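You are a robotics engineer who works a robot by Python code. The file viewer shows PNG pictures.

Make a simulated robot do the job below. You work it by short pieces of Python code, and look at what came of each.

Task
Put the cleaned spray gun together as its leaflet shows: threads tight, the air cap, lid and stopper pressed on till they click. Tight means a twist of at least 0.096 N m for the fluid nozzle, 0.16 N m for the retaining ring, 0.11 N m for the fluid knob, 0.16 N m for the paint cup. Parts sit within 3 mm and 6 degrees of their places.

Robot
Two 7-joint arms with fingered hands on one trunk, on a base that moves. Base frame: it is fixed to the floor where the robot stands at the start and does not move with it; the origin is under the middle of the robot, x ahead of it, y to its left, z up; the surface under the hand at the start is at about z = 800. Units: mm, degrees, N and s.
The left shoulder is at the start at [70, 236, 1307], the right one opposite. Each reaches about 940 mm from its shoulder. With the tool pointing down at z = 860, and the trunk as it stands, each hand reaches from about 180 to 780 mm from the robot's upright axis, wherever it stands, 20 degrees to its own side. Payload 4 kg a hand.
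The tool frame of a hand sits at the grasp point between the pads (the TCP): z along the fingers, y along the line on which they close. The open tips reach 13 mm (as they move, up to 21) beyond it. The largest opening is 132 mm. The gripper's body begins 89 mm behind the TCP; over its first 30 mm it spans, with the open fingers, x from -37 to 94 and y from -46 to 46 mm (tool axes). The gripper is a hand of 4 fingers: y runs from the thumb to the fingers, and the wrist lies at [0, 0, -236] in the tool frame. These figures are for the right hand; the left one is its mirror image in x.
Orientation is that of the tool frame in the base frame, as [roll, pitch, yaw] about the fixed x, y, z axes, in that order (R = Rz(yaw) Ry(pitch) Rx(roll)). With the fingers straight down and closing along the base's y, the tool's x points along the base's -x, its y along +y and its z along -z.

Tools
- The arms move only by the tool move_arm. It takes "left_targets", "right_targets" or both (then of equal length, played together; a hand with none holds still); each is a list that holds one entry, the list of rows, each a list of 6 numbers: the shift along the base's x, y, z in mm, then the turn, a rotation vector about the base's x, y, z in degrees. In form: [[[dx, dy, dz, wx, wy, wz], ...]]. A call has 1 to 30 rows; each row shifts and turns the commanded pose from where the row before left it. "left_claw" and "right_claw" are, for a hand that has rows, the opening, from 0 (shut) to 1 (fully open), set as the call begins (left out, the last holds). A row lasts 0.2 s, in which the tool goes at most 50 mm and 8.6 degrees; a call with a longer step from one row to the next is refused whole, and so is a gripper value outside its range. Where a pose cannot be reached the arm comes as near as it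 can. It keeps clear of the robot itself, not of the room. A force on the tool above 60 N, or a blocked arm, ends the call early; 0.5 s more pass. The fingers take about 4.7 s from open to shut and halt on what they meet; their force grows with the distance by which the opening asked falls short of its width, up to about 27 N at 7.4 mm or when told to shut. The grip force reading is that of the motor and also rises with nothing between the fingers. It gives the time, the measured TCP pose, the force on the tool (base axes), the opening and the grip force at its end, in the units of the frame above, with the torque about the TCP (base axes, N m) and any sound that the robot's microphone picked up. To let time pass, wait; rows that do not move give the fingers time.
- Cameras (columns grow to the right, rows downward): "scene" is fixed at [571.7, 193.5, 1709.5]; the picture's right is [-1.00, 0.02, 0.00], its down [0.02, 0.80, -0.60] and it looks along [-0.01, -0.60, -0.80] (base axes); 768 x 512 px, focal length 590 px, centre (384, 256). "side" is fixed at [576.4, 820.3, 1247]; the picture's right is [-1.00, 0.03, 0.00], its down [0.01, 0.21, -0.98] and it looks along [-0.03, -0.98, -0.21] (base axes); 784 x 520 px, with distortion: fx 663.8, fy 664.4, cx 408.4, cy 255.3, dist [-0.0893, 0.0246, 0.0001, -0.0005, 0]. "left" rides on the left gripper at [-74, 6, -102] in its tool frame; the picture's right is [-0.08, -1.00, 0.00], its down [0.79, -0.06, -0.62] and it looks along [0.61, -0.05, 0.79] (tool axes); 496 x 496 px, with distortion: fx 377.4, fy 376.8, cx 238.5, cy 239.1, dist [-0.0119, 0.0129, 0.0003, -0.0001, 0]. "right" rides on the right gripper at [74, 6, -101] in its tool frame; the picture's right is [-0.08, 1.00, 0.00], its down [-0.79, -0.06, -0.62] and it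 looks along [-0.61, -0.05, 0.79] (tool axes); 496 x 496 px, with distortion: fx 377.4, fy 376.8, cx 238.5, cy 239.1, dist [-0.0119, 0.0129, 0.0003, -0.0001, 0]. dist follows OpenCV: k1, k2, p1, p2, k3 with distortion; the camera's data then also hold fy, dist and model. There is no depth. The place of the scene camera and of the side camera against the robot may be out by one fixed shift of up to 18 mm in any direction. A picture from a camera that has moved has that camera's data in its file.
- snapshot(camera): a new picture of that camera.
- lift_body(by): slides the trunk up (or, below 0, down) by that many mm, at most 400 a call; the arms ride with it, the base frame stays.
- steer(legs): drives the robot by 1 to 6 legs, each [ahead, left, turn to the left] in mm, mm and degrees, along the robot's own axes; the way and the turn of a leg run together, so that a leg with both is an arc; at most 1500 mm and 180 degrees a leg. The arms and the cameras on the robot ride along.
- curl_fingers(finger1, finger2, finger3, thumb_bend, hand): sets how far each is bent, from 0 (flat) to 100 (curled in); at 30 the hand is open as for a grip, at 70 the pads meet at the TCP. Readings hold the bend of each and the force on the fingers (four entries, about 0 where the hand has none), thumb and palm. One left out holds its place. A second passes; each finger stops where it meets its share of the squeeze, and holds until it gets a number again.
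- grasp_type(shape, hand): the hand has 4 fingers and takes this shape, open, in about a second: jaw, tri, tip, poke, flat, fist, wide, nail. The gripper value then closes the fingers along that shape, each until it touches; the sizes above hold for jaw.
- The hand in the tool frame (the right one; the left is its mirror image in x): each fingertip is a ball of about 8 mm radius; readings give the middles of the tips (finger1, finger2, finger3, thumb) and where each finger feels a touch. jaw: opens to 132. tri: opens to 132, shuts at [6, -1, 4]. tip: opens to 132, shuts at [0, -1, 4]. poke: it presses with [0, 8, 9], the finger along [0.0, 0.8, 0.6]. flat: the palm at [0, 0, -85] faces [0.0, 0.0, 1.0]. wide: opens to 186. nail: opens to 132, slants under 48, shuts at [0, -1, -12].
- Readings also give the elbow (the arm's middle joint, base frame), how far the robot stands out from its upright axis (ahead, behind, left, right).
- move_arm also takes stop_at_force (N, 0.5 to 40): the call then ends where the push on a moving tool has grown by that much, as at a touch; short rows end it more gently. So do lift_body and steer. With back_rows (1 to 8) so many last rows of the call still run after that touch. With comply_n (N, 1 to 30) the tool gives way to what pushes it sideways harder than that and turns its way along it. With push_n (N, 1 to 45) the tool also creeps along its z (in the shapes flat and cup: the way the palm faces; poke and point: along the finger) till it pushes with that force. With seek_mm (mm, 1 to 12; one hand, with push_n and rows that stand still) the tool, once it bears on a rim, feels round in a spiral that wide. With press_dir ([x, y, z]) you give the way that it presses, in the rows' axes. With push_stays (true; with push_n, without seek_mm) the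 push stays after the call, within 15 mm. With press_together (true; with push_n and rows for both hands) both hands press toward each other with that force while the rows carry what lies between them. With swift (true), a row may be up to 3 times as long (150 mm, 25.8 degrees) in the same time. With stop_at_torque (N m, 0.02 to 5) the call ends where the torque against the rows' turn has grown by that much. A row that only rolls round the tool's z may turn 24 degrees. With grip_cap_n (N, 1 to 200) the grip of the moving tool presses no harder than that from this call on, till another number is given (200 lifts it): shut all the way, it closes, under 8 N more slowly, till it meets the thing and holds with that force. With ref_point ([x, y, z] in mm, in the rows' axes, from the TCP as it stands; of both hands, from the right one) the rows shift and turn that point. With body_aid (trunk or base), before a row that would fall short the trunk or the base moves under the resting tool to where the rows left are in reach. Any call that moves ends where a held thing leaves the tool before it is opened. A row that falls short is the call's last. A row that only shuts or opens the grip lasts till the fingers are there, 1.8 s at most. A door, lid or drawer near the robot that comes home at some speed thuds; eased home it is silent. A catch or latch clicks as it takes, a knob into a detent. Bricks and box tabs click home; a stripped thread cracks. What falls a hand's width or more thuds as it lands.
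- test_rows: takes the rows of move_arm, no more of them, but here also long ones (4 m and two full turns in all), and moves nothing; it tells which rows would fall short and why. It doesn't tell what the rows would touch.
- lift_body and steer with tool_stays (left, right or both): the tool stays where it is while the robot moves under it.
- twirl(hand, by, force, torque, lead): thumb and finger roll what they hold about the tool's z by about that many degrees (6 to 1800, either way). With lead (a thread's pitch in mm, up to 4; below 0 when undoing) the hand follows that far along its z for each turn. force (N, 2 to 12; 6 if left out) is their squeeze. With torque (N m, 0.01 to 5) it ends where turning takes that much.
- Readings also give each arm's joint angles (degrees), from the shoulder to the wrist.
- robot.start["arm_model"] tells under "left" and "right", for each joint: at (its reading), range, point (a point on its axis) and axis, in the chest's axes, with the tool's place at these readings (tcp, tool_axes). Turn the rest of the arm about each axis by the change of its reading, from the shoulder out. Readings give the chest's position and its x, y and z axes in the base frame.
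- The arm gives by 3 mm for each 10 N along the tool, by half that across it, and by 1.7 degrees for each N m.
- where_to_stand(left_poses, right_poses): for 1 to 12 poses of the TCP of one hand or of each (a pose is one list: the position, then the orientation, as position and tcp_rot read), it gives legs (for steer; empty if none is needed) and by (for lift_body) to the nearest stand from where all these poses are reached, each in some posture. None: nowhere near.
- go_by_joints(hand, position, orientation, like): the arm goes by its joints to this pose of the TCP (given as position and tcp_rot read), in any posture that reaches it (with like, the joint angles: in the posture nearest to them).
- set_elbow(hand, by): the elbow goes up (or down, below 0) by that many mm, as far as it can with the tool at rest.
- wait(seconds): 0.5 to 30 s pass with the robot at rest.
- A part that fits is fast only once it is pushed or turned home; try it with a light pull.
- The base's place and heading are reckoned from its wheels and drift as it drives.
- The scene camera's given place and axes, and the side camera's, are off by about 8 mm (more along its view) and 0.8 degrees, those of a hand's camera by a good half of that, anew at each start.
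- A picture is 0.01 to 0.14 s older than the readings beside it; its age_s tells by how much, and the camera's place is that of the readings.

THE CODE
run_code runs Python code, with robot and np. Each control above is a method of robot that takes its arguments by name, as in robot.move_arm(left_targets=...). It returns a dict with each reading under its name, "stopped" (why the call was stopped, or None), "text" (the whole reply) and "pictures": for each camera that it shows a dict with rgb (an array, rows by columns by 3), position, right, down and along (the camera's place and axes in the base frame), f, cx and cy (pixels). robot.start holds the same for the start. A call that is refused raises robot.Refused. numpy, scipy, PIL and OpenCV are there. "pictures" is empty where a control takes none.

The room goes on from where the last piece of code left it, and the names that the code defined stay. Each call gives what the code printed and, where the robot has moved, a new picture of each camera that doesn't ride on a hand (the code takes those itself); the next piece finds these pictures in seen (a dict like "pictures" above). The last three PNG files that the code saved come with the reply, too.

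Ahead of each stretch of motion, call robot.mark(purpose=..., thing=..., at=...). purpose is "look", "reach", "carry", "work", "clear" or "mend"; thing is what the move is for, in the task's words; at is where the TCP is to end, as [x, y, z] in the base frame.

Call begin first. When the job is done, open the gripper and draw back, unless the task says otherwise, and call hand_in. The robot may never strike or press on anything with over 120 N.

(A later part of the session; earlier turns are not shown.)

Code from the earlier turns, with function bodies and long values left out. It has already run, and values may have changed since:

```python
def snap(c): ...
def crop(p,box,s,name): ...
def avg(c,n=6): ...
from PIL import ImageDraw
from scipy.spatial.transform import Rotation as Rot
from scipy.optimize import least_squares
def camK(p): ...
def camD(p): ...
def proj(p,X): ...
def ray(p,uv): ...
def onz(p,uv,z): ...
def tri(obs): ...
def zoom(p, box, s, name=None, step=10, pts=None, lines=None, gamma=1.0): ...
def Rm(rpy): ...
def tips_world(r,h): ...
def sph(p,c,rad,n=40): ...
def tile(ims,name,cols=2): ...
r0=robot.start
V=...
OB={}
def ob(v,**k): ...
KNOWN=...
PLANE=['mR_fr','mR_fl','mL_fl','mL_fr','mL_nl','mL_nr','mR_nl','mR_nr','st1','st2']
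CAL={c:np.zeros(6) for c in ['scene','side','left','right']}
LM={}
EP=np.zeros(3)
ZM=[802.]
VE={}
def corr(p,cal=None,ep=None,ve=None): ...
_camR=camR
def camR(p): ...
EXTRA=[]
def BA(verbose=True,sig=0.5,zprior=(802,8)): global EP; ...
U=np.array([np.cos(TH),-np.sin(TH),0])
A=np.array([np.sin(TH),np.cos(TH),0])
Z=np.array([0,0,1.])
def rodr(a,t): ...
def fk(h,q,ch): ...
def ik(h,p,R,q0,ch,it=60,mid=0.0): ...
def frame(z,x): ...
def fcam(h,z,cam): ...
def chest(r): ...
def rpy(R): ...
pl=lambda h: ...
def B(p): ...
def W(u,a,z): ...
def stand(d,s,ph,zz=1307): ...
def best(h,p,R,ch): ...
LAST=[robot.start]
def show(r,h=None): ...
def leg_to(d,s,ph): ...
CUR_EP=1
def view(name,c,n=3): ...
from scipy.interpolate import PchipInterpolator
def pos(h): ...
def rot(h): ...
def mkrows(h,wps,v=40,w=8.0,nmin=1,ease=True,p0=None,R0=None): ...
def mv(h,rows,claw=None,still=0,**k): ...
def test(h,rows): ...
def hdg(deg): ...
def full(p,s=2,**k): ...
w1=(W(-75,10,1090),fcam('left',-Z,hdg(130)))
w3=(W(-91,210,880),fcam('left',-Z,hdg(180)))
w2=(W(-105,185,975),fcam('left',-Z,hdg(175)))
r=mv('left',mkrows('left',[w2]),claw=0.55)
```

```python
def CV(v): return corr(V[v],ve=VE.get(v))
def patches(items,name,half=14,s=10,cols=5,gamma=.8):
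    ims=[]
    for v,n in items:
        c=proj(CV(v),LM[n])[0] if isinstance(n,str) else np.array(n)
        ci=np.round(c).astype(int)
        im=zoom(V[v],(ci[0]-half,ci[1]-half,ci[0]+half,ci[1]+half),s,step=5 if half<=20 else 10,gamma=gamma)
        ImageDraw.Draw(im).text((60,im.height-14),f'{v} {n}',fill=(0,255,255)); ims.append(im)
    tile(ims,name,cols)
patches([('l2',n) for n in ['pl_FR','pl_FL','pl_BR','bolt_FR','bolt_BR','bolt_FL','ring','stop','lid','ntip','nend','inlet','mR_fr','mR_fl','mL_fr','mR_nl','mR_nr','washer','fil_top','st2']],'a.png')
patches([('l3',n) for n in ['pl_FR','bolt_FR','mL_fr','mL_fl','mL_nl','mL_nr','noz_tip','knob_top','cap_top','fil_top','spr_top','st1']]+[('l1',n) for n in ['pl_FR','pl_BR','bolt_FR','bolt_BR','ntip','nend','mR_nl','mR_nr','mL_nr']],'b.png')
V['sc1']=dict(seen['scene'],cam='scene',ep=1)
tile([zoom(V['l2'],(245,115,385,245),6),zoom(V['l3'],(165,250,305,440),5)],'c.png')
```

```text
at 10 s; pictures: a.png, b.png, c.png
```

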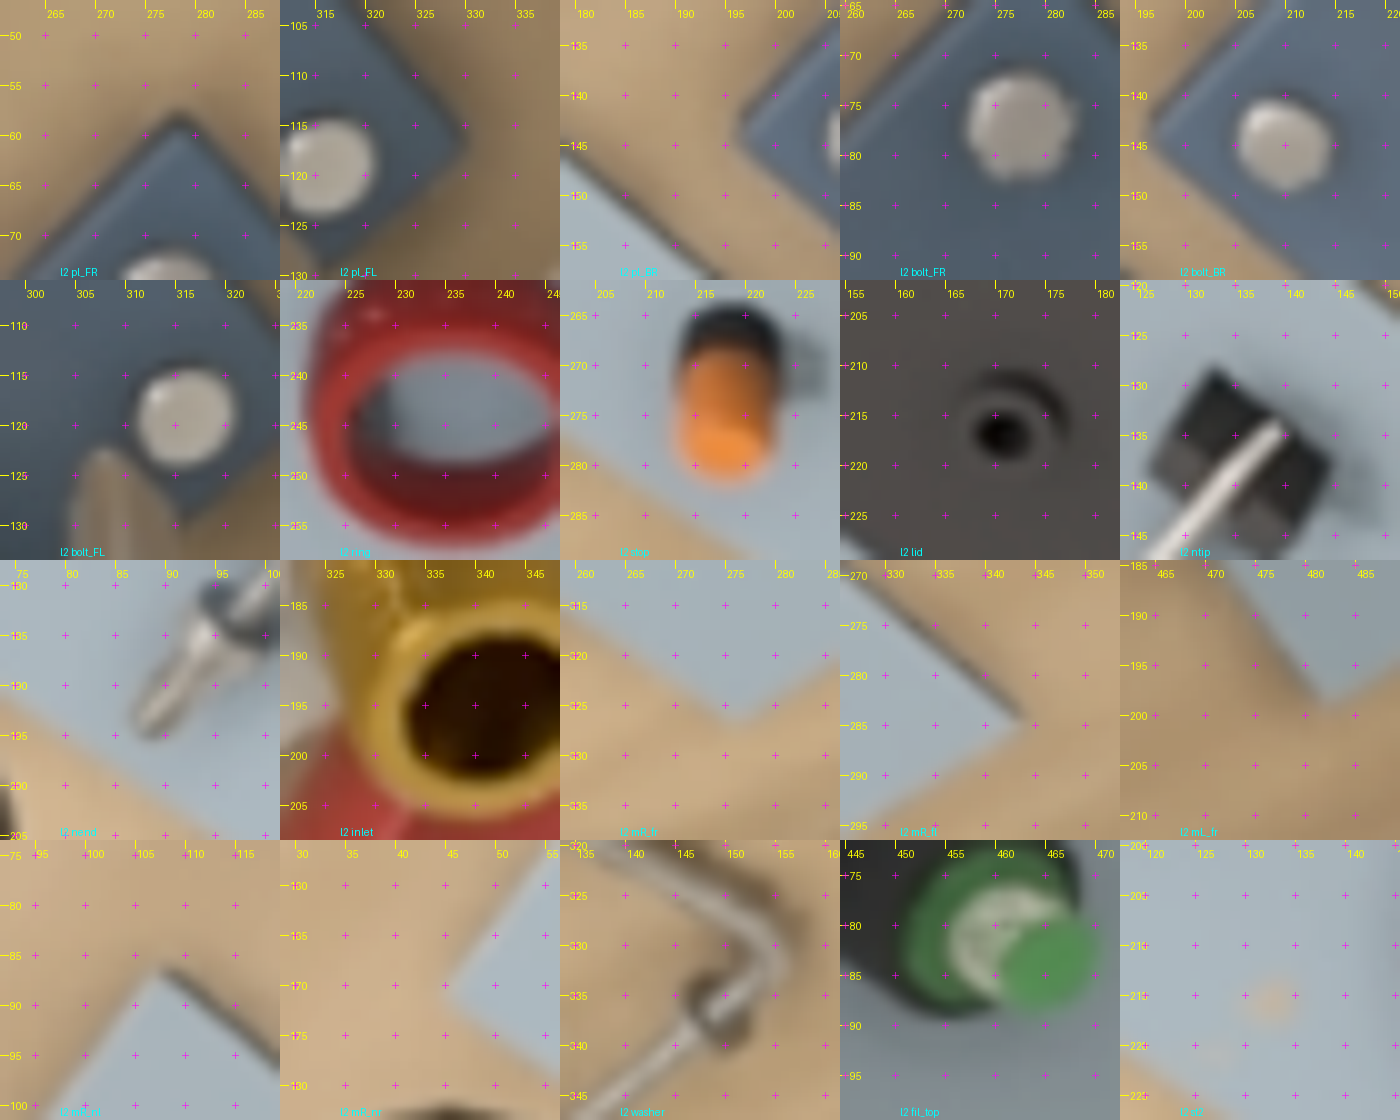

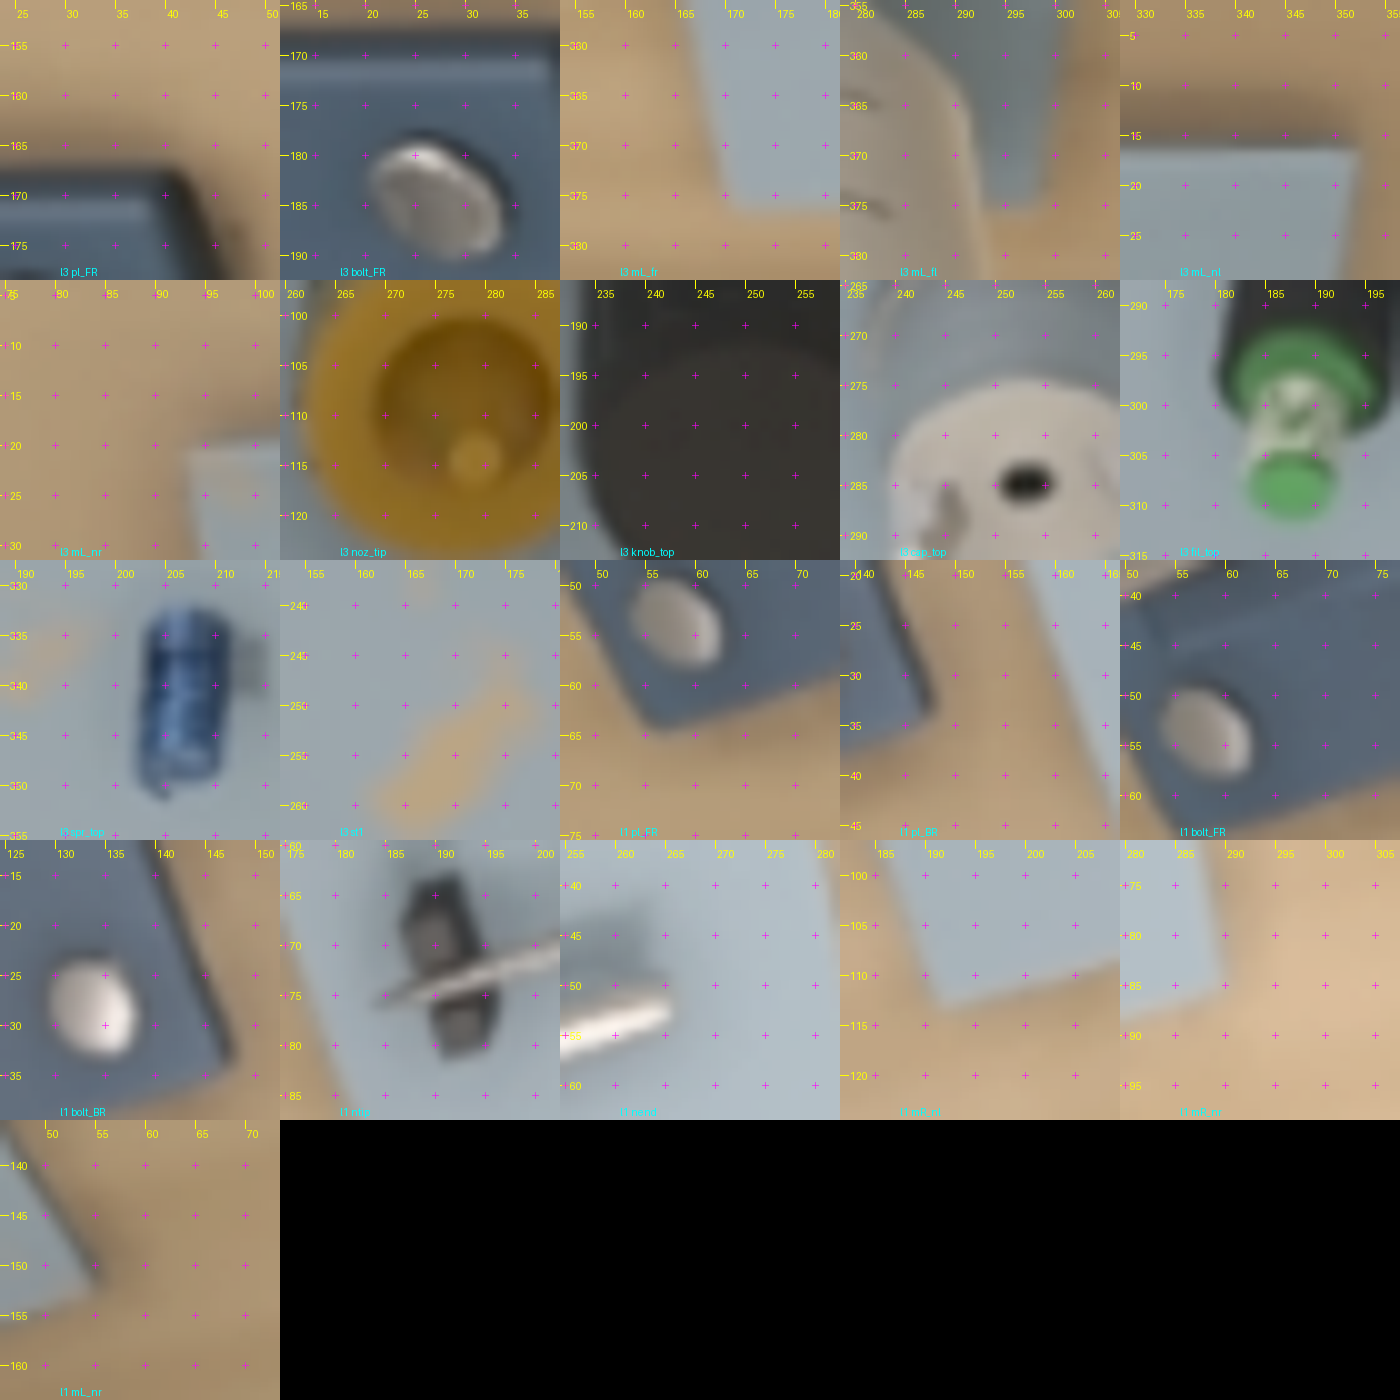

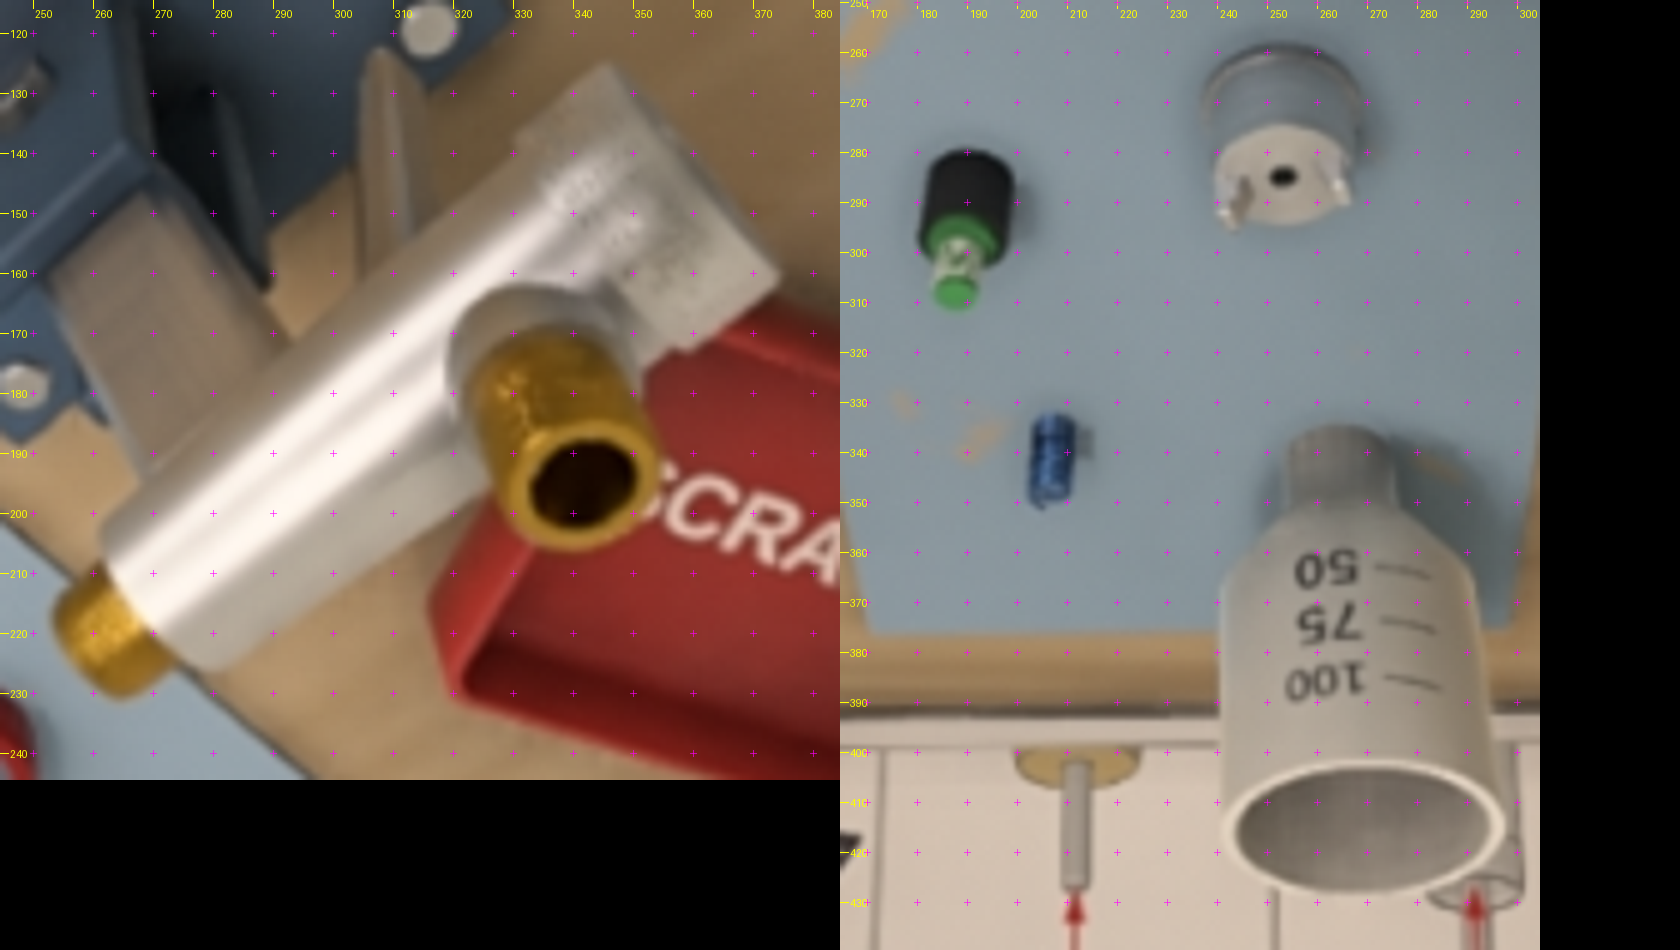

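```python
ob('l2',pl_FR=(278.8,59.6),pl_FL=(330.4,117),pl_BR=(196.4,144.8),bolt_FR=(277.5,77.5),bolt_BR=(209.8,145.4),bolt_FL=(316.2,119.4),ring=(235.9,245.7),stop=(218,278.7),lid=(170.8,217.3),nend=(88,194.6),inlet=(341.7,195),
  mR_fr=(276.4,326.9),mR_fl=(343.6,285.1),mL_fr=(481.9,199.2),mR_nl=(107.5,86.4),mR_nr=(45.2,171.3),washer=(149.4,336.8),fil_top=(465.3,84.1),st2=(132.7,215.6),st1=(414.8,55.5),bolt_BL=(248.4,179))
ob('r0',bolt_BL=(329.3,141.3))
ob('l3',pl_FR=(38.3,170.2),bolt_FR=(26.6,185.2),mL_fr=(170.6,376.6),mL_fl=(298.2,375.4),mL_nl=(352.3,16.4),mL_nr=(93,20),noz_tip=(278.9,114.4),knob_top=(249.8,204.7),cap_top=(253.1,284.8),fil_top=(187.6,308.3),spr_top=(206.4,347.6),cup_top=(269.2,415.4),st1=(170.3,254.8))
ob('l1',pl_FR=(56,64),pl_BR=(146.9,33.5),bolt_FR=(57.8,53.6),bolt_BR=(133.4,28),ntip=(183,76),nend=(265.5,52.5),mR_nl=(191.7,113.3),mR_nr=(290.2,85.8),mL_nr=(55,152.7))
for n in ['pl_FR','pl_BR']: OB[n].pop('r0')
BA()
for n in ['noz_tip','knob_top','cap_top','fil_top','spr_top','cup_top','front','inlet','ring','lid','stop','ntip','nend','bolt_FR','bolt_FL','bolt_BR','bolt_BL']+PLANE: print(n,B(LM[n]))
```

```text
scene [ 2.69 -4.5  -1.2  -0.65 -0.45  0.15] +- [2.48 2.55 2.11 0.15 0.14 0.12]
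side [-2.49  7.14  0.46 -0.5  -0.08 -0.13] +- [2.26 1.65 3.74 0.09 0.11 0.11]
left [-0.3  -0.82  7.11  0.07 -0.01  0.25] +- [0.96 1.01 0.99 0.1  0.12 0.12]
right [ 2.67  4.66  0.74 -0.04  0.01  0.68] +- [2.35 2.71 1.84 0.22 0.23 0.23]
ep [0.6  0.19 0.24] zm 803.46 1.7
pl_FR [ 547.79 -293.47  805.92] [0.47 0.51 1.7 ] 5
pl_FL [ 624.78 -308.84  806.2 ] [0.75 0.74 1.89] 3
pl_BR [ 523.68 -408.93  807.51] [0.51 0.58 1.8 ] 4
bolt_FR [ 555.42 -306.08  810.58] [0.47 0.49 1.67] 6
bolt_BR [ 535.61 -400.04  810.58] [0.49 0.53 1.75] 5
bolt_FL [ 612.9  -318.04  809.5 ] [0.72 0.74 1.9 ] 3
ring [ 628.83 -495.82  819.32] [0.81 0.95 1.89] 4
stop [ 636.08 -551.45  824.47] [0.89 1.1  1.92] 4
lid [ 540.47 -499.63  819.4 ] [0.69 0.87 1.87] 4
ntip [ 467.93 -423.92  819.28] [0.52 0.62 1.78] 4
nend [ 447.14 -520.28  821.39] [0.6  0.68 1.86] 4
front [ 589.84 -284.78  959.96] [0.78 1.47 1.67] 2
inlet [ 584.75 -308.24  996.02] [0.71 0.8  1.42] 3
mR_fr [ 777.6  -611.57  803.46] [1.21 1.37 1.72] 4
mR_fl [ 803.31 -484.51  803.46] [1.15 1.15 1.72] 4
mL_fl [ 876.71 -130.73  803.5 ] [1.6  1.16 1.71] 2
mL_fr [ 845.12 -287.44  803.45] [1.25 0.99 1.71] 4
mL_nl [495.4  -50.64 803.47] [0.69 0.85 1.7 ] 4
washer [ 617.7  -738.66  805.76] [1.16 1.86 2.22] 4
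noz_tip [ 535.26 -104.7   832.26] [0.68 0.76 1.7 ] 3
knob_top [ 591.49 -135.3   842.62] [0.78 0.76 1.68] 3
cap_top [ 689.7  -151.68  823.18] [1.   0.86 1.76] 3
fil_top [ 696.5  -215.49  833.58] [0.92 0.73 1.7 ] 4
spr_top [ 773.42 -219.55  822.08] [1.21 0.99 1.83] 3
cup_top [ 800.38 -159.98  889.56] [1.3  1.03 1.6 ] 3
st1 [ 654.29 -222.22  803.46] [0.79 0.66 1.7 ] 4
st2 [ 502.85 -533.97  803.48] [0.69 0.83 1.71] 3
mL_nr [ 462.57 -206.99  803.41] [0.45 0.58 1.71] 4
mR_nl [ 421.47 -403.94  803.43] [0.51 0.58 1.71] 3
mR_nr [ 394.72 -530.43  803.45] [0.68 0.75 1.71] 3
bolt_BL [ 592.16 -411.67  811.23] [0.84 0.75 2.19] 2
sc0 rms 0.24 []
sd0 rms 0.25 []
l0 rms 0.23 []
r0 rms 0.17 []
l1 rms 0.25 []
l2 rms 0.19 []
l3 rms 0.17 []
noz_tip [-90.05 211.31 832.26]
knob_top [-28.74 192.91 842.62]
cap_top [ 70.74 197.05 823.18]
fil_top [ 90.5  135.99 833.58]
spr_top [166.61 147.81 822.08]
cup_top [180.77 211.65 889.56]
front [  0.35  46.28 959.96]
inlet [  0.18  22.27 996.02]
ring [  81.84 -152.26  819.32]
lid [  -3.85 -174.14  819.4 ]
stop [ 100.36 -205.21  824.47]
ntip [ -90.4  -114.93  819.28]
nend [ -90.95 -213.51  821.39]
bolt_FR [-28.97  18.36 810.58]
bolt_FL [ 29.74  18.46 809.5 ]
bolt_BR [-29.06 -77.66 810.58]
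bolt_BL [ 28.67 -77.43 811.23]
mR_fr [ 251.21 -234.99  803.46]
mR_fl [ 250.28 -105.36  803.46]
mL_fl [249.47 255.95 803.5 ]
mL_fr [250.73  96.09 803.45]
mL_nl [-140.16  256.03  803.47]
mL_nr [-140.19   96.27  803.41]
mR_nl [-139.97 -104.92  803.43]
mR_nr [-140.18 -234.21  803.45]
st1 [ 50.58 120.74 803.46]
st2 [ -33.62 -215.47  803.48]
at 10 s; pictures: none, as the robot has not moved
```

```python
RD=fcam('left',-Z,-U)
r=mv('left',mkrows('left',[(W(-90.05,211.3,862),RD)],v=30),claw=38/132);print(r['left_fingertips'])
view('l4','left'); view('sd4','side')
def tipl(v): 
    p=V[v]; return [sph(CV(v),p['tcp']+p['Rt']@t,8) for t in p['tips']]
def circ(c,ax,rad,n=48):
    ax=np.array(ax,float);u=np.cross(ax,[.3,.5,.81]);u/=np.linalg.norm(u);w=np.cross(ax,u);t=np.linspace(0,2*np.pi,n)
    return np.array(c)+rad*(np.outer(np.cos(t),u)+np.outer(np.sin(t),w))
nz=LM['noz_tip']
zoom(V['l4'],(110,60,380,290),5,'a.png',lines=tipl('l4')+[proj(CV('l4'),circ(nz,Z,1.8)),proj(CV('l4'),circ(nz-Z*10,Z,10.5))],gamma=.6)
zoom(V['l3'],(50,160,450,280),3.5,'b.png',lines=tipl('l3'),gamma=.6,step=20)
zoom(V['sd4'],(390,350,455,420),14,'c.png',lines=[sph(CV('sd4'),c,8) for c in tips_world(r,'left')],pts=proj(CV('sd4'),[nz-Z*k for k in (0,10,20,29)]),gamma=.7)
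```

```text
t 12.5 stopped: None
  * left joints allow a turn about the tool's z of : [240.0, -100.0]
  left pos [534.9, -106.6, 862.2] B [-90.01 209.38 862.2 ] rot [-179.8, 0.0, -12.0] F [-0.8, 0.0, 0.5] T [-0.01, -0.03, 0.02] w 39.2 ff 0.2 [0.1, 0.0, 0.1, 0.1, 0.0, 0.0] q [92.6, 76.6, -123.2, 130.2, -65.3, -19.1, 69.1]
[[-22.7, 102.1, -11.8], [0.0, 27.2, 5.1], [23.5, 101.6, -12.3], [0.0, -29.6, 3.3]]
at 13 s; pictures: scene, side, a.png, b.png, c.png
```

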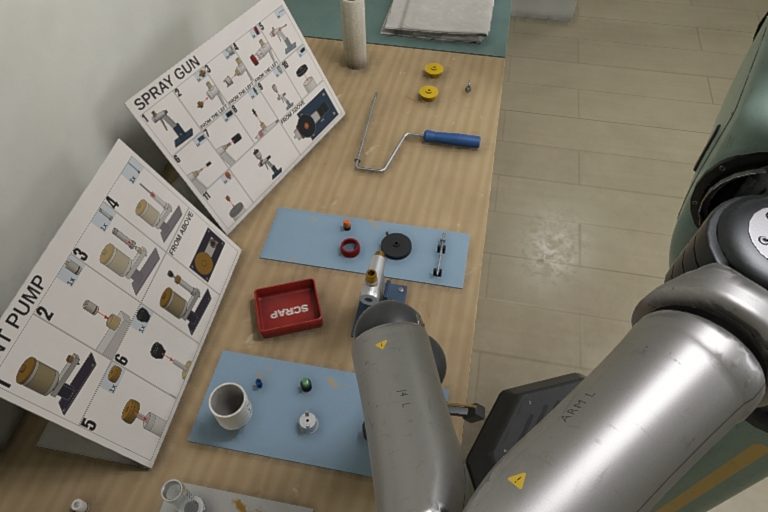

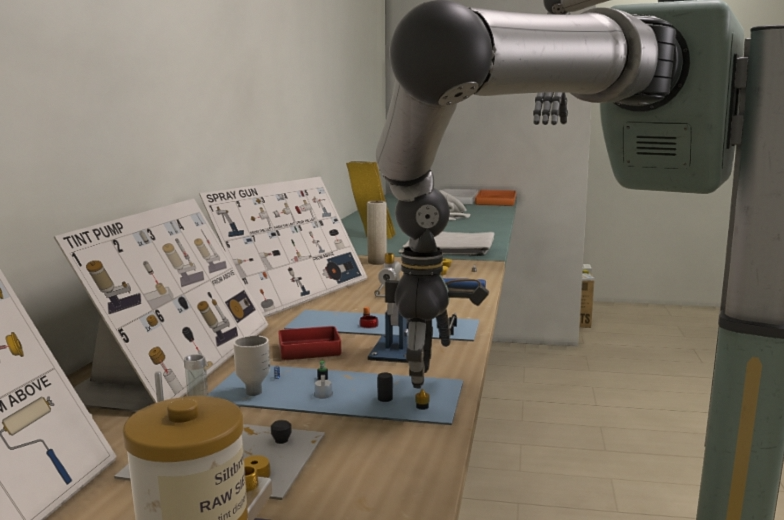

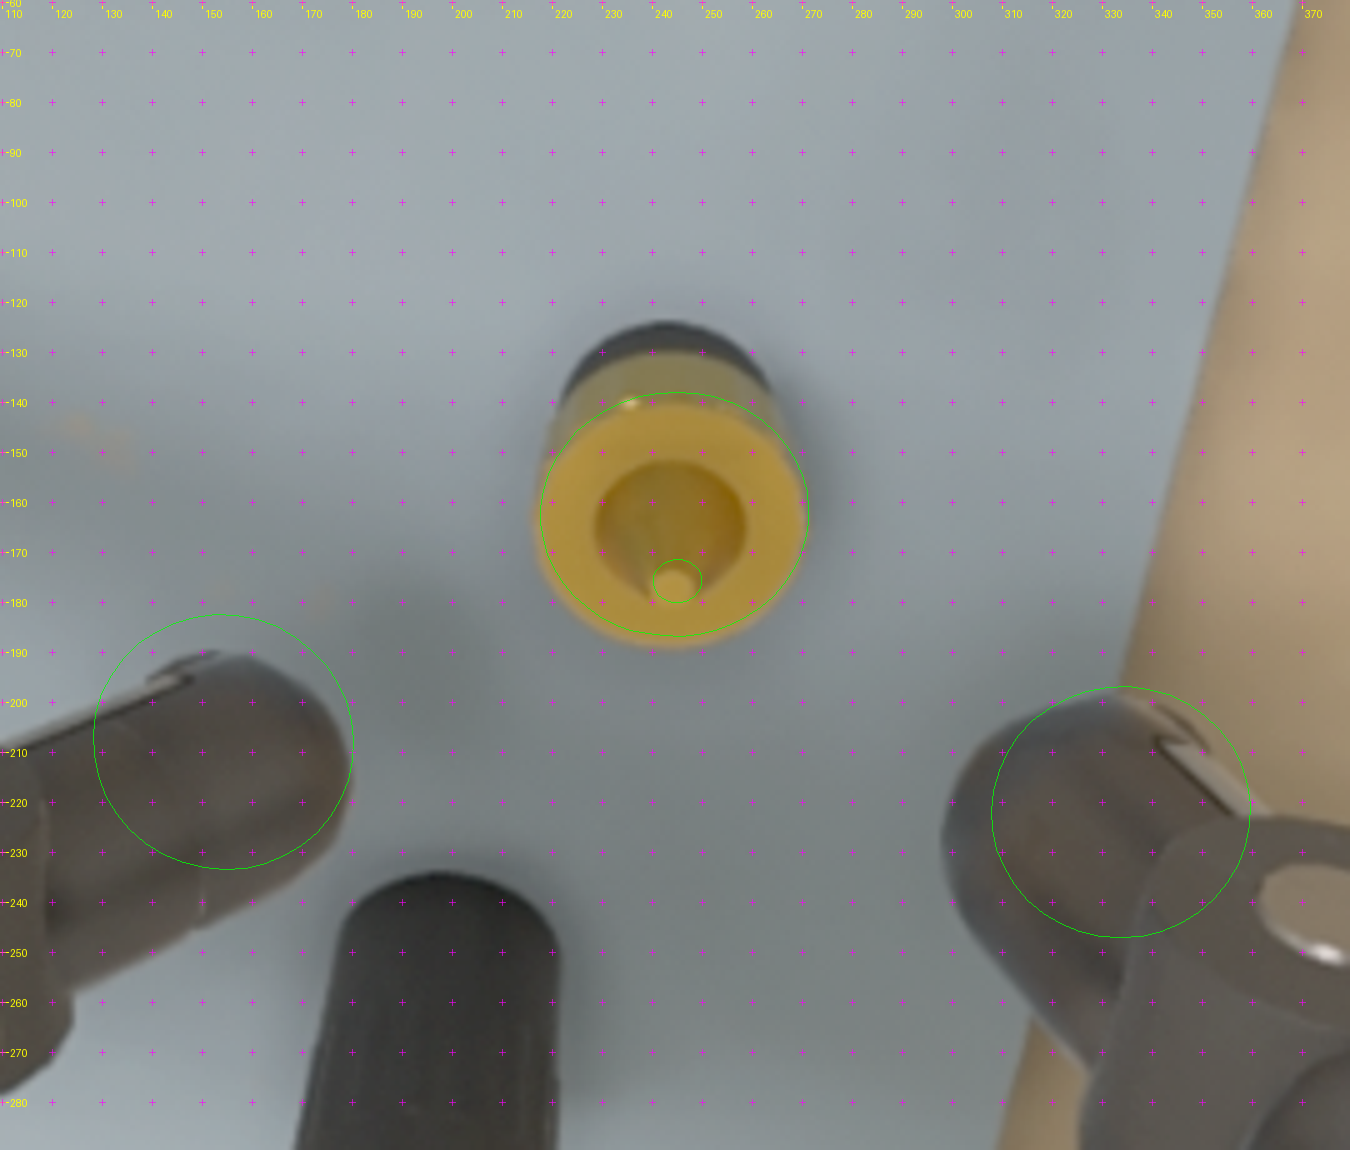

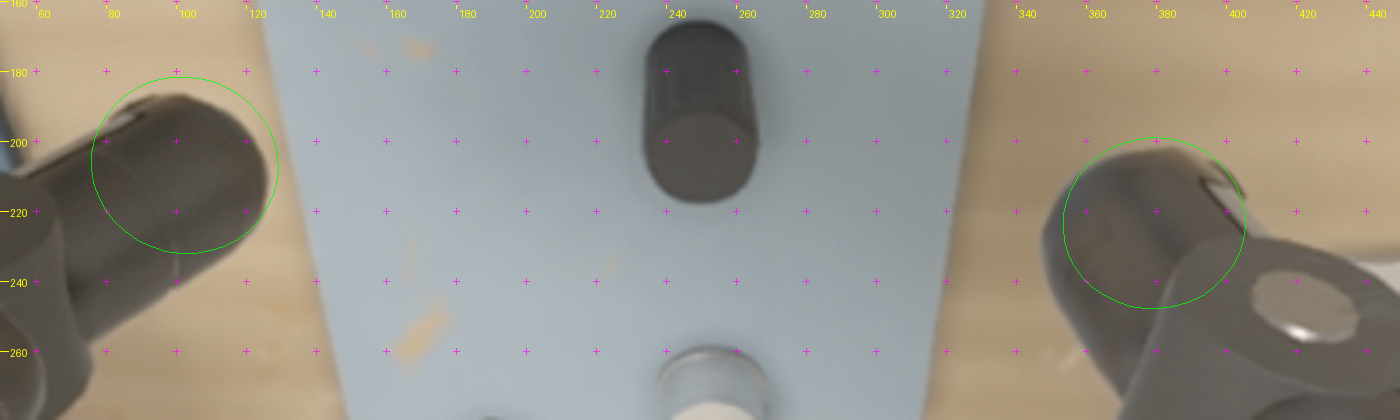

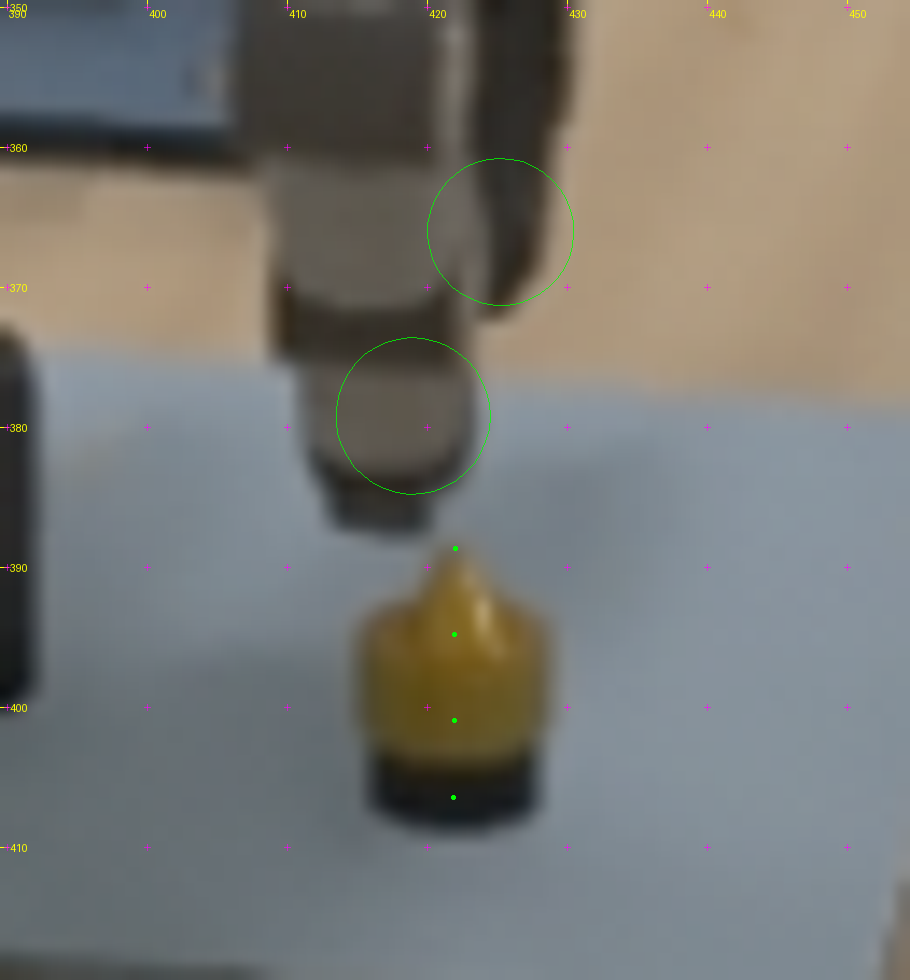

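```python
for v,h in (('l0','left'),('r0','right')):
    V[v]['tcp']=np.array(r0[h+'_position']);V[v]['Rt']=Rm(r0[h+'_tcp_rot']);V[v]['tips']=np.array(r0[h+'_fingertips'])
for v in V:
    if 'tcp' in V[v]: p=V[v]; print(v,p['Rt'].T@(p['position']-p['tcp']),Rot.from_matrix(camR(p)@p['Rt']).as_rotvec(degrees=True))
pp,RR,_,_=fk('left',r['left_joint angles'],chest(r));print('fk',pp-pos('left'),Rot.from_matrix(RR@rot('left').T).as_rotvec(degrees=True))
def rv(d):
    t=np.sqrt(d[0]**2+d[1]**2+d[2]**2)
    return np.eye(3) if t<1e-12 else rodr(np.array(d)/t,np.radians(t))
def corr(p,cal=None,ep=None,ve=None):
    cal=CAL if cal is None else cal; ep=EP if ep is None else ep
    e=cal[p['cam']]
    if '_R' not in p: p['_R']=_camR(p)
    R=p['_R']; ps=np.array(p['position'])+R.T@e[:3]; R2=rv(e[3:]).T@R; q=dict(p)
    if 'tcp' in p:
        t=p['tcp'];Rt=p['Rt']
        if ve is not None:
            Q=rv(ve[3:]); ps=t+Q@(ps-t)+ve[:3]; t=t+ve[:3]; R2=R2@Q.T; Rt=Q@Rt
        if p['ep']!=CUR_EP:
            Q=rv([0,0,ep[2]]); o=np.array([ep[0],ep[1],0]); ps=Q@ps+o; t=Q@t+o; R2=R2@Q.T; Rt=Q@Rt
        q.update(tcp=t,Rt=Rt)
    q.update(position=ps,_R=R2); return q
TIP=[]  # (view seen in, hand view, point in tool frame, uv, sigma)
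SV=np.array([1,1,1,.15,.15,.15])
def BA(verbose=True,sig=0.4,zprior=(802,8),only=None):
    global EP
    names=[n for n,o in OB.items() if len(o)>=2 or n in PLANE]
    hv=[v for v in V if 'tcp' in V[v] and (any(v in OB[n] for n in names) or any(t[1]==v for t in TIP))]
    for n in names:
        if n not in LM:
            o=[(CV(v),uv) for v,uv in OB[n].items()]
            LM[n]=onz(o[0][0],o[0][1],ZM[0]) if n in PLANE else tri(o)[0]
    cs=list(CAL)
    x0=np.concatenate([CAL[c] for c in cs]+[EP,ZM]+[LM[n] for n in names]+[VE.get(v,np.zeros(6)) for v in hv])
    byv={v:[(i,OB[n][v]) for i,n in enumerate(names) if v in OB[n]] for v in V}
    byv={v:(np.array([i for i,_ in l]),np.array([u for _,u in l])) for v,l in byv.items() if l}
    pi=[i for i,n in enumerate(names) if n in PLANE]; N=len(names)
    use=set(byv)|{t[0] for t in TIP}|{t[1] for t in TIP}
    def un(x): return {c:x[6*i:6*i+6] for i,c in enumerate(cs)},x[24:27],x[27],x[28:28+3*N].reshape(-1,3),dict(zip(hv,x[28+3*N:].reshape(-1,6)))
    def res(x,det=False):
        cal,ep,zm,X,ve=un(x); out=[];D={}; C={v:corr(V[v],cal,ep,ve.get(v)) for v in use}; DT=[]
        for v,(ii,uv) in byv.items():
            e=proj(C[v],X[ii])-uv; out.append(e.ravel()/sig); D[v]=(ii,e)
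        for v,w,t,uv,s in TIP:
            e=proj(C[v],C[w]['tcp']+C[w]['Rt']@np.array(t))[0]-uv; out.append(e/s); DT.append((v,e.round(1).tolist()))
        for c in cs: out.append(cal[c]/(np.array([10,10,14,.6,.6,.6]) if c in('scene','side') else np.array([3.5,3.5,5,.4,.4,.4])))
        out+= [ep/np.array([6,6,.6]),[(zm-zprior[0])/zprior[1]],(X[pi,2]-zm)/0.2]
        for v in hv: out.append(ve[v]/SV)
        L=dict(zip(names,X))
        for f in EXTRA: out.append(np.atleast_1d(f(L,zm)))
        return (D,DT) if det else np.concatenate(out)
    s=least_squares(res,x0,loss='soft_l1',f_scale=2,x_scale='jac',max_nfev=30,ftol=1e-6)
    cal,ep,zm,X,ve=un(s.x); CAL.update(cal); EP=ep; ZM[0]=zm; VE.update(ve)
    sdv=np.sqrt(np.diag(np.linalg.inv(s.jac.T@s.jac))); sc_,se,sz,sX,sve=un(sdv)
    for n,x in zip(names,X): LM[n]=x
    if verbose:
        for c in cs: print(c,cal[c],'+-',sc_[c])
        print('ep',ep,'zm',round(zm,2),round(sz,2),'cost',round(s.cost,1))
        for n,x,e in zip(names,X,sX):
            if (n in only if only else n not in PLANE and not n.startswith('_')): print(n,B(x),e,len(OB[n]))
        D,DT=res(s.x,True)
        for v,(ii,e) in D.items():
            print(v,'rms',round(np.sqrt((e**2).mean()),2),[(names[i],q.round(1).tolist()) for i,q in zip(ii,e) if np.abs(q).max()>1.2],*( ['ve(u,a,z)',MB@ve[v][:3],MB@ve[v][3:]] if v in ve else []))
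        print(DT)
MB=np.array([U,A,Z])
for (v,_,uv,s),(w,i) in zip(KNOWN,[('l0',0),('l0',1),('l0',2),('r0',0),('r0',1),('r0',2)]): TIP.append((v,w,V[w]['tips'][i],np.array(uv),np.array([.7,1.5])))
TIP+=[('sd4','l4',(0,-29.6,3.5),np.array((417.3,380.2)),np.array([.4,.8])),('sd4','l4',(-23,102,-12),np.array((423.8,367.2)),np.array([.5,.8])),
      ('l4','l4',(0,27.4,5),np.array((154.5,213)),np.array([2,2.5])),('l4','l4',(0,-29.4,3.6),np.array((329.5,227)),np.array([2,2.5]))]
ob('l4',noz_tip=(244.1,176.9),noz_c=(243.5,164.8)); ob('l3',noz_c=(277.8,108.9))
BA()
full(V['l4'],2.5,name='a.png',pts=proj(CV('l4'),[LM[n] for n in LM]),gamma=.7)
```

```text
l0 [ -73.31    6.37 -102.3 ] [ 29.02 -31.19  90.53]
r0 [  74.99    4.31 -102.39] [ 28.79  31.26 -90.68]
l1 [ -74.13    5.2  -101.73] [ 28.79 -31.29  90.56]
r1 [  74.89    6.78 -101.11] [ 28.98  31.24 -90.6 ]
l2 [ -72.67    5.27 -102.77] [ 28.99 -31.24  90.73]
l3 [ -72.99    5.77 -102.37] [ 29.02 -31.29  90.56]
l4 [ -71.1     6.17 -100.62] [ 28.91 -31.42  90.63]
fk [ 1.01  1.92 -0.12] [-0.2  -0.3  -0.09]
scene [ 5.37 -1.02  0.15 -0.46 -0.55 -0.  ] +- [2.8  2.4  2.14 0.13 0.17 0.14]
side [ 2.36  7.1   1.92 -0.45 -0.26 -0.21] +- [3.07 1.61 3.2  0.08 0.16 0.09]
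left [ 0.22 -2.44  5.52 -0.11 -0.04  0.02] +- [0.56 0.58 0.98 0.11 0.14 0.15]
right [3.41 8.34 1.26 0.05 0.13 0.42] +- [2.27 2.56 1.42 0.23 0.22 0.22]
ep [-1.62  0.43  0.17] zm 805.34 1.3 cost 178.2
pl_FR [-40.57  29.83 807.72] [0.74 0.72 1.33] 5
pl_FL [ 37.72  30.77 808.09] [0.88 0.85 1.46] 3
pl_BR [-40.01 -88.13 809.28] [0.87 0.81 1.41] 4
bolt_FR [-30.48  19.07 812.31] [0.75 0.72 1.31] 6
bolt_BR [-30.21 -76.95 812.33] [0.85 0.78 1.36] 5
bolt_FL [ 28.05  19.33 811.39] [0.87 0.85 1.47] 3
ring [  80.74 -151.13  821.19] [1.13 1.11 1.47] 4
stop [  99.4  -203.97  826.38] [1.25 1.26 1.49] 4
lid [  -4.74 -173.26  821.29] [1.07 1.05 1.46] 4
ntip [ -91.32 -114.41  821.08] [0.9  0.86 1.4 ] 4
nend [ -91.53 -212.95  823.18] [1.07 0.98 1.48] 4
front [ -1.43  47.57 961.53] [0.88 1.3  1.33] 2
inlet [ -1.43  23.68 997.56] [0.83 0.84 1.17] 3
washer [ 120.39 -390.75  808.08] [1.68 1.92 1.73] 4
noz_tip [-92.05 211.27 833.9 ] [0.79 0.72 1.28] 4
knob_top [-30.95 193.14 844.08] [0.83 0.76 1.28] 3
cap_top [ 68.3  197.39 824.56] [0.98 0.91 1.32] 3
fil_top [ 88.19 136.75 835.16] [0.94 0.87 1.29] 4
spr_top [164.12 148.54 823.55] [1.14 1.09 1.38] 3
cup_top [177.96 212.44 890.65] [1.2  1.12 1.21] 3
bolt_BL [ 27.48 -76.51 812.9 ] [1.02 0.92 1.71] 2
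noz_c [-92.83 211.1  825.98] [1.3  0.72 2.72] 2
sc0 rms 0.23 []
sd0 rms 0.25 []
l0 rms 0.09 [] ve(u,a,z) [-0.08 -0.36  0.73] [-0.05  0.05  0.02]
r0 rms 0.17 [] ve(u,a,z) [0.03 0.37 0.14] [ 0.03  0.03 -0.03]
l1 rms 0.21 [] ve(u,a,z) [-0.86 -0.01  0.24] [0.06 0.15 0.04]
l2 rms 0.17 [] ve(u,a,z) [ 0.02 -0.26  0.76] [0.08 0.01 0.  ]
l3 rms 0.13 [] ve(u,a,z) [ 0.19  0.09 -0.73] [-0.07  0.13 -0.08]
l4 rms 0.02 [] ve(u,a,z) [ 0.75  0.19 -1.27] [0.06 0.   0.1 ]
[('sd0', [-0.2, 0.4]), ('sd0', [-0.1, 0.2]), ('sd0', [0.4, 0.7]), ('sc0', [0.1, -0.2]), ('sc0', [-0.2, -0.1]), ('sc0', [-0.1, -0.2]), ('sd4', [-0.3, 0.8]), ('sd4', [21.2, -25.2]), ('l4', [-0.8, -0.9]), ('l4', [0.5, -1.2])]
at 13 s; pictures: a.png
```

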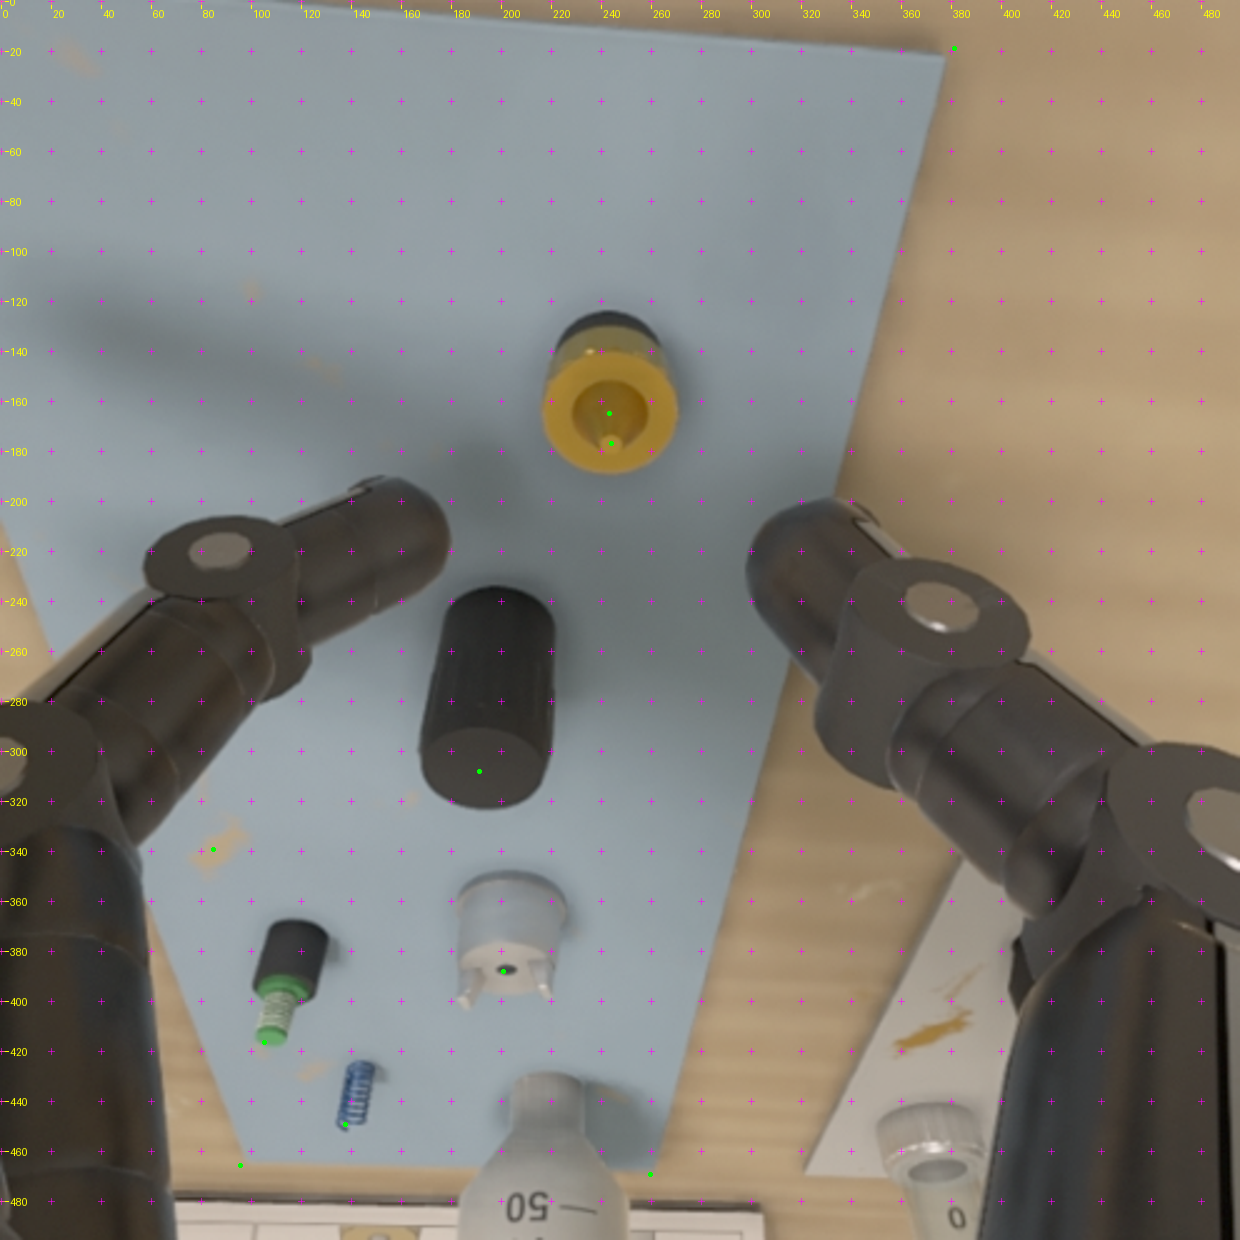

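```python
MP={'left':np.array([-74,6,-102.]),'right':np.array([74,6,-101.])}
MR={'left':Rot.from_rotvec([28.95,-31.29,90.6],degrees=True).as_matrix(),'right':Rot.from_rotvec([28.9,31.27,-90.62],degrees=True).as_matrix()}
def norm_view(p):
    h=p['cam']
    if 'tcp_r' not in p:
        p['tcp_r']=p['tcp'];p['Rt_r']=p['Rt'];p['Rt_c']=MR[h].T@_camR(p);p['tcp_c']=np.array(p['position'])-p['Rt_c']@MP[h]
    p['Rt']=Rot.from_matrix([p['Rt_r'],p['Rt_c']]).mean().as_matrix();p['tcp']=WC*p['tcp_c']+(1-WC)*p['tcp_r']
    p['position']=p['tcp']+p['Rt']@MP[h];p['_R']=MR[h]@p['Rt'].T
WC=.5
for v in V:
    if 'tcp' in V[v]: norm_view(V[v])
def view(name,c,n=3):
    p=avg(c,n); p.update(cam=c,ep=CUR_EP); r=LAST[0]
    if c in('left','right'):
        p['tcp']=np.array(r[c+'_position']); p['Rt']=Rm(r[c+'_tcp_rot']); p['tips']=np.array(r[c+'_fingertips']); p['tcp_fk']=fk(c,r[c+'_joint angles'],chest(r))[0]; norm_view(p)
    V[name]=p; return p
TIP[7]=('sd4','l4',(0,27.3,5),np.array((423.6,366.9)),np.array([.6,.8]))
ob('l4',mL_nl=(377.6,21.4),knob_top=(193.2,306.8),cap_top=(202.1,387.2),fil_top=(108.2,415.6),st1=(86.2,338.3),mL_fr=(97.8,464),mL_fl=(261.6,467.4))
SV=np.array([.7,.7,.7,.08,.08,.08])
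BA()
def cmpv():
    for v in V:
        if 'tcp' in V[v] and v in VE: p=V[v];t=p['tcp']+VE[v][:3];print(v,B(t),'read',MB@(p['tcp_r']-t),'cam',MB@(p['tcp_c']-t),*(['fk',MB@(p['tcp_fk']-t)] if 'tcp_fk' in p else []))
cmpv()
patches([('l4',n) for n in ['mL_nl','cap_top','fil_top','mL_fr','mL_fl','spr_top','st1','knob_top']],'a.png',cols=4)
```

```text
scene [ 3.67 -2.81  0.41 -0.57 -0.5   0.02] +- [2.56 2.2  1.74 0.12 0.15 0.11]
side [ 0.32  6.95  2.29 -0.49 -0.2  -0.17] +- [2.54 1.44 2.6  0.07 0.13 0.08]
left [ 0.05 -0.96  7.07 -0.01  0.02  0.14] +- [0.51 0.49 0.64 0.07 0.1  0.11]
right [2.04 6.77 0.64 0.13 0.03 0.53] +- [2.03 2.37 1.28 0.21 0.19 0.17]
ep [-0.07  1.26  0.17] zm 804.31 0.96 cost 45.5
pl_FR [-39.58  29.68 806.88] [0.5  0.55 1.03] 5
pl_FL [ 38.76  30.52 807.16] [0.66 0.69 1.19] 3
pl_BR [-39.22 -88.16 808.42] [0.61 0.62 1.13] 4
bolt_FR [-29.51  18.93 811.47] [0.51 0.54 1.02] 6
bolt_BR [-29.41 -77.01 811.48] [0.58 0.59 1.08] 5
bolt_FL [ 29.06  19.08 810.44] [0.65 0.69 1.2 ] 3
ring [  81.47 -151.34  820.19] [0.84 0.88 1.2 ] 4
stop [ 100.07 -204.19  825.32] [0.93 1.   1.23] 4
lid [  -4.08 -173.31  820.3 ] [0.78 0.84 1.2 ] 4
ntip [ -90.57 -114.36  820.2 ] [0.63 0.67 1.13] 4
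nend [ -90.94 -212.82  822.22] [0.75 0.73 1.23] 4
front [ -0.34  47.02 960.59] [0.7  1.22 1.15] 2
inlet [ -0.43  23.01 996.51] [0.64 0.68 0.97] 3
washer [ 120.91 -391.03  806.66] [1.27 1.58 1.46] 4
noz_tip [-90.95 211.18 832.91] [0.61 0.57 0.99] 4
knob_top [-29.77 193.17 843.3 ] [0.65 0.58 0.94] 4
cap_top [ 69.49 197.2  824.  ] [0.77 0.68 0.97] 4
fil_top [ 89.39 136.67 834.7 ] [0.71 0.67 0.95] 5
spr_top [165.26 148.37 822.82] [0.9  0.89 1.1 ] 3
cup_top [179.23 212.15 890.01] [0.97 0.9  0.95] 3
bolt_BL [ 28.25 -76.68 812.08] [0.79 0.73 1.49] 2
noz_c [-91.12 211.1  823.5 ] [1.08 0.57 2.24] 2
sc0 rms 0.23 []
sd0 rms 0.25 []
l0 rms 0.11 [] ve(u,a,z) [ 0.02 -0.22  0.22] [-0.02  0.01  0.01]
r0 rms 0.17 [] ve(u,a,z) [-0.03  0.24 -0.08] [ 0.01  0.01 -0.01]
l1 rms 0.22 [] ve(u,a,z) [ 0.03 -0.12 -0.09] [0.   0.   0.01]
l2 rms 0.2 [] ve(u,a,z) [0.06 0.11 0.7 ] [-0.    0.02  0.05]
l3 rms 0.25 [] ve(u,a,z) [-0.15 -0.47 -0.51] [-0.08  0.03 -0.03]
l4 rms 0.29 [] ve(u,a,z) [ 0.07  0.48 -0.19] [ 0.1  -0.02 -0.05]
[('sd0', [-0.2, 0.2]), ('sd0', [-0.1, 0.1]), ('sd0', [0.4, 0.5]), ('sc0', [0.1, -0.5]), ('sc0', [-0.2, -0.4]), ('sc0', [-0.1, -0.5]), ('sd4', [-0.1, 0.1]), ('sd4', [0.1, -0.1]), ('l4', [-0.3, 0.5]), ('l4', [-0.9, -0.4])]
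l0 [-158.3   294.36 1192.97] read [ 0.39 -0.02 -0.37] cam [-0.44  0.46 -0.07]
r0 [-106.96 -232.91 1218.07] read [ 0.26  0.75 -0.67] cam [-0.2  -1.23  0.83]
l1 [ -58.18 -191.87 1191.06] read [-0.09  0.63  0.34] cam [ 0.02 -0.39 -0.16]
l2 [ -75.78   13.04 1091.25] read [-0.76  0.12 -1.05] cam [ 0.63 -0.34 -0.34]
l3 [-105.35  185.63  973.91] read [-0.41  0.42  0.29] cam [0.7  0.51 0.72]
l4 [-88.4  209.4  861.37] read [-1.61 -0.02  0.83] cam [ 1.47 -0.94 -0.45]
at 13 s; pictures: a.png
```

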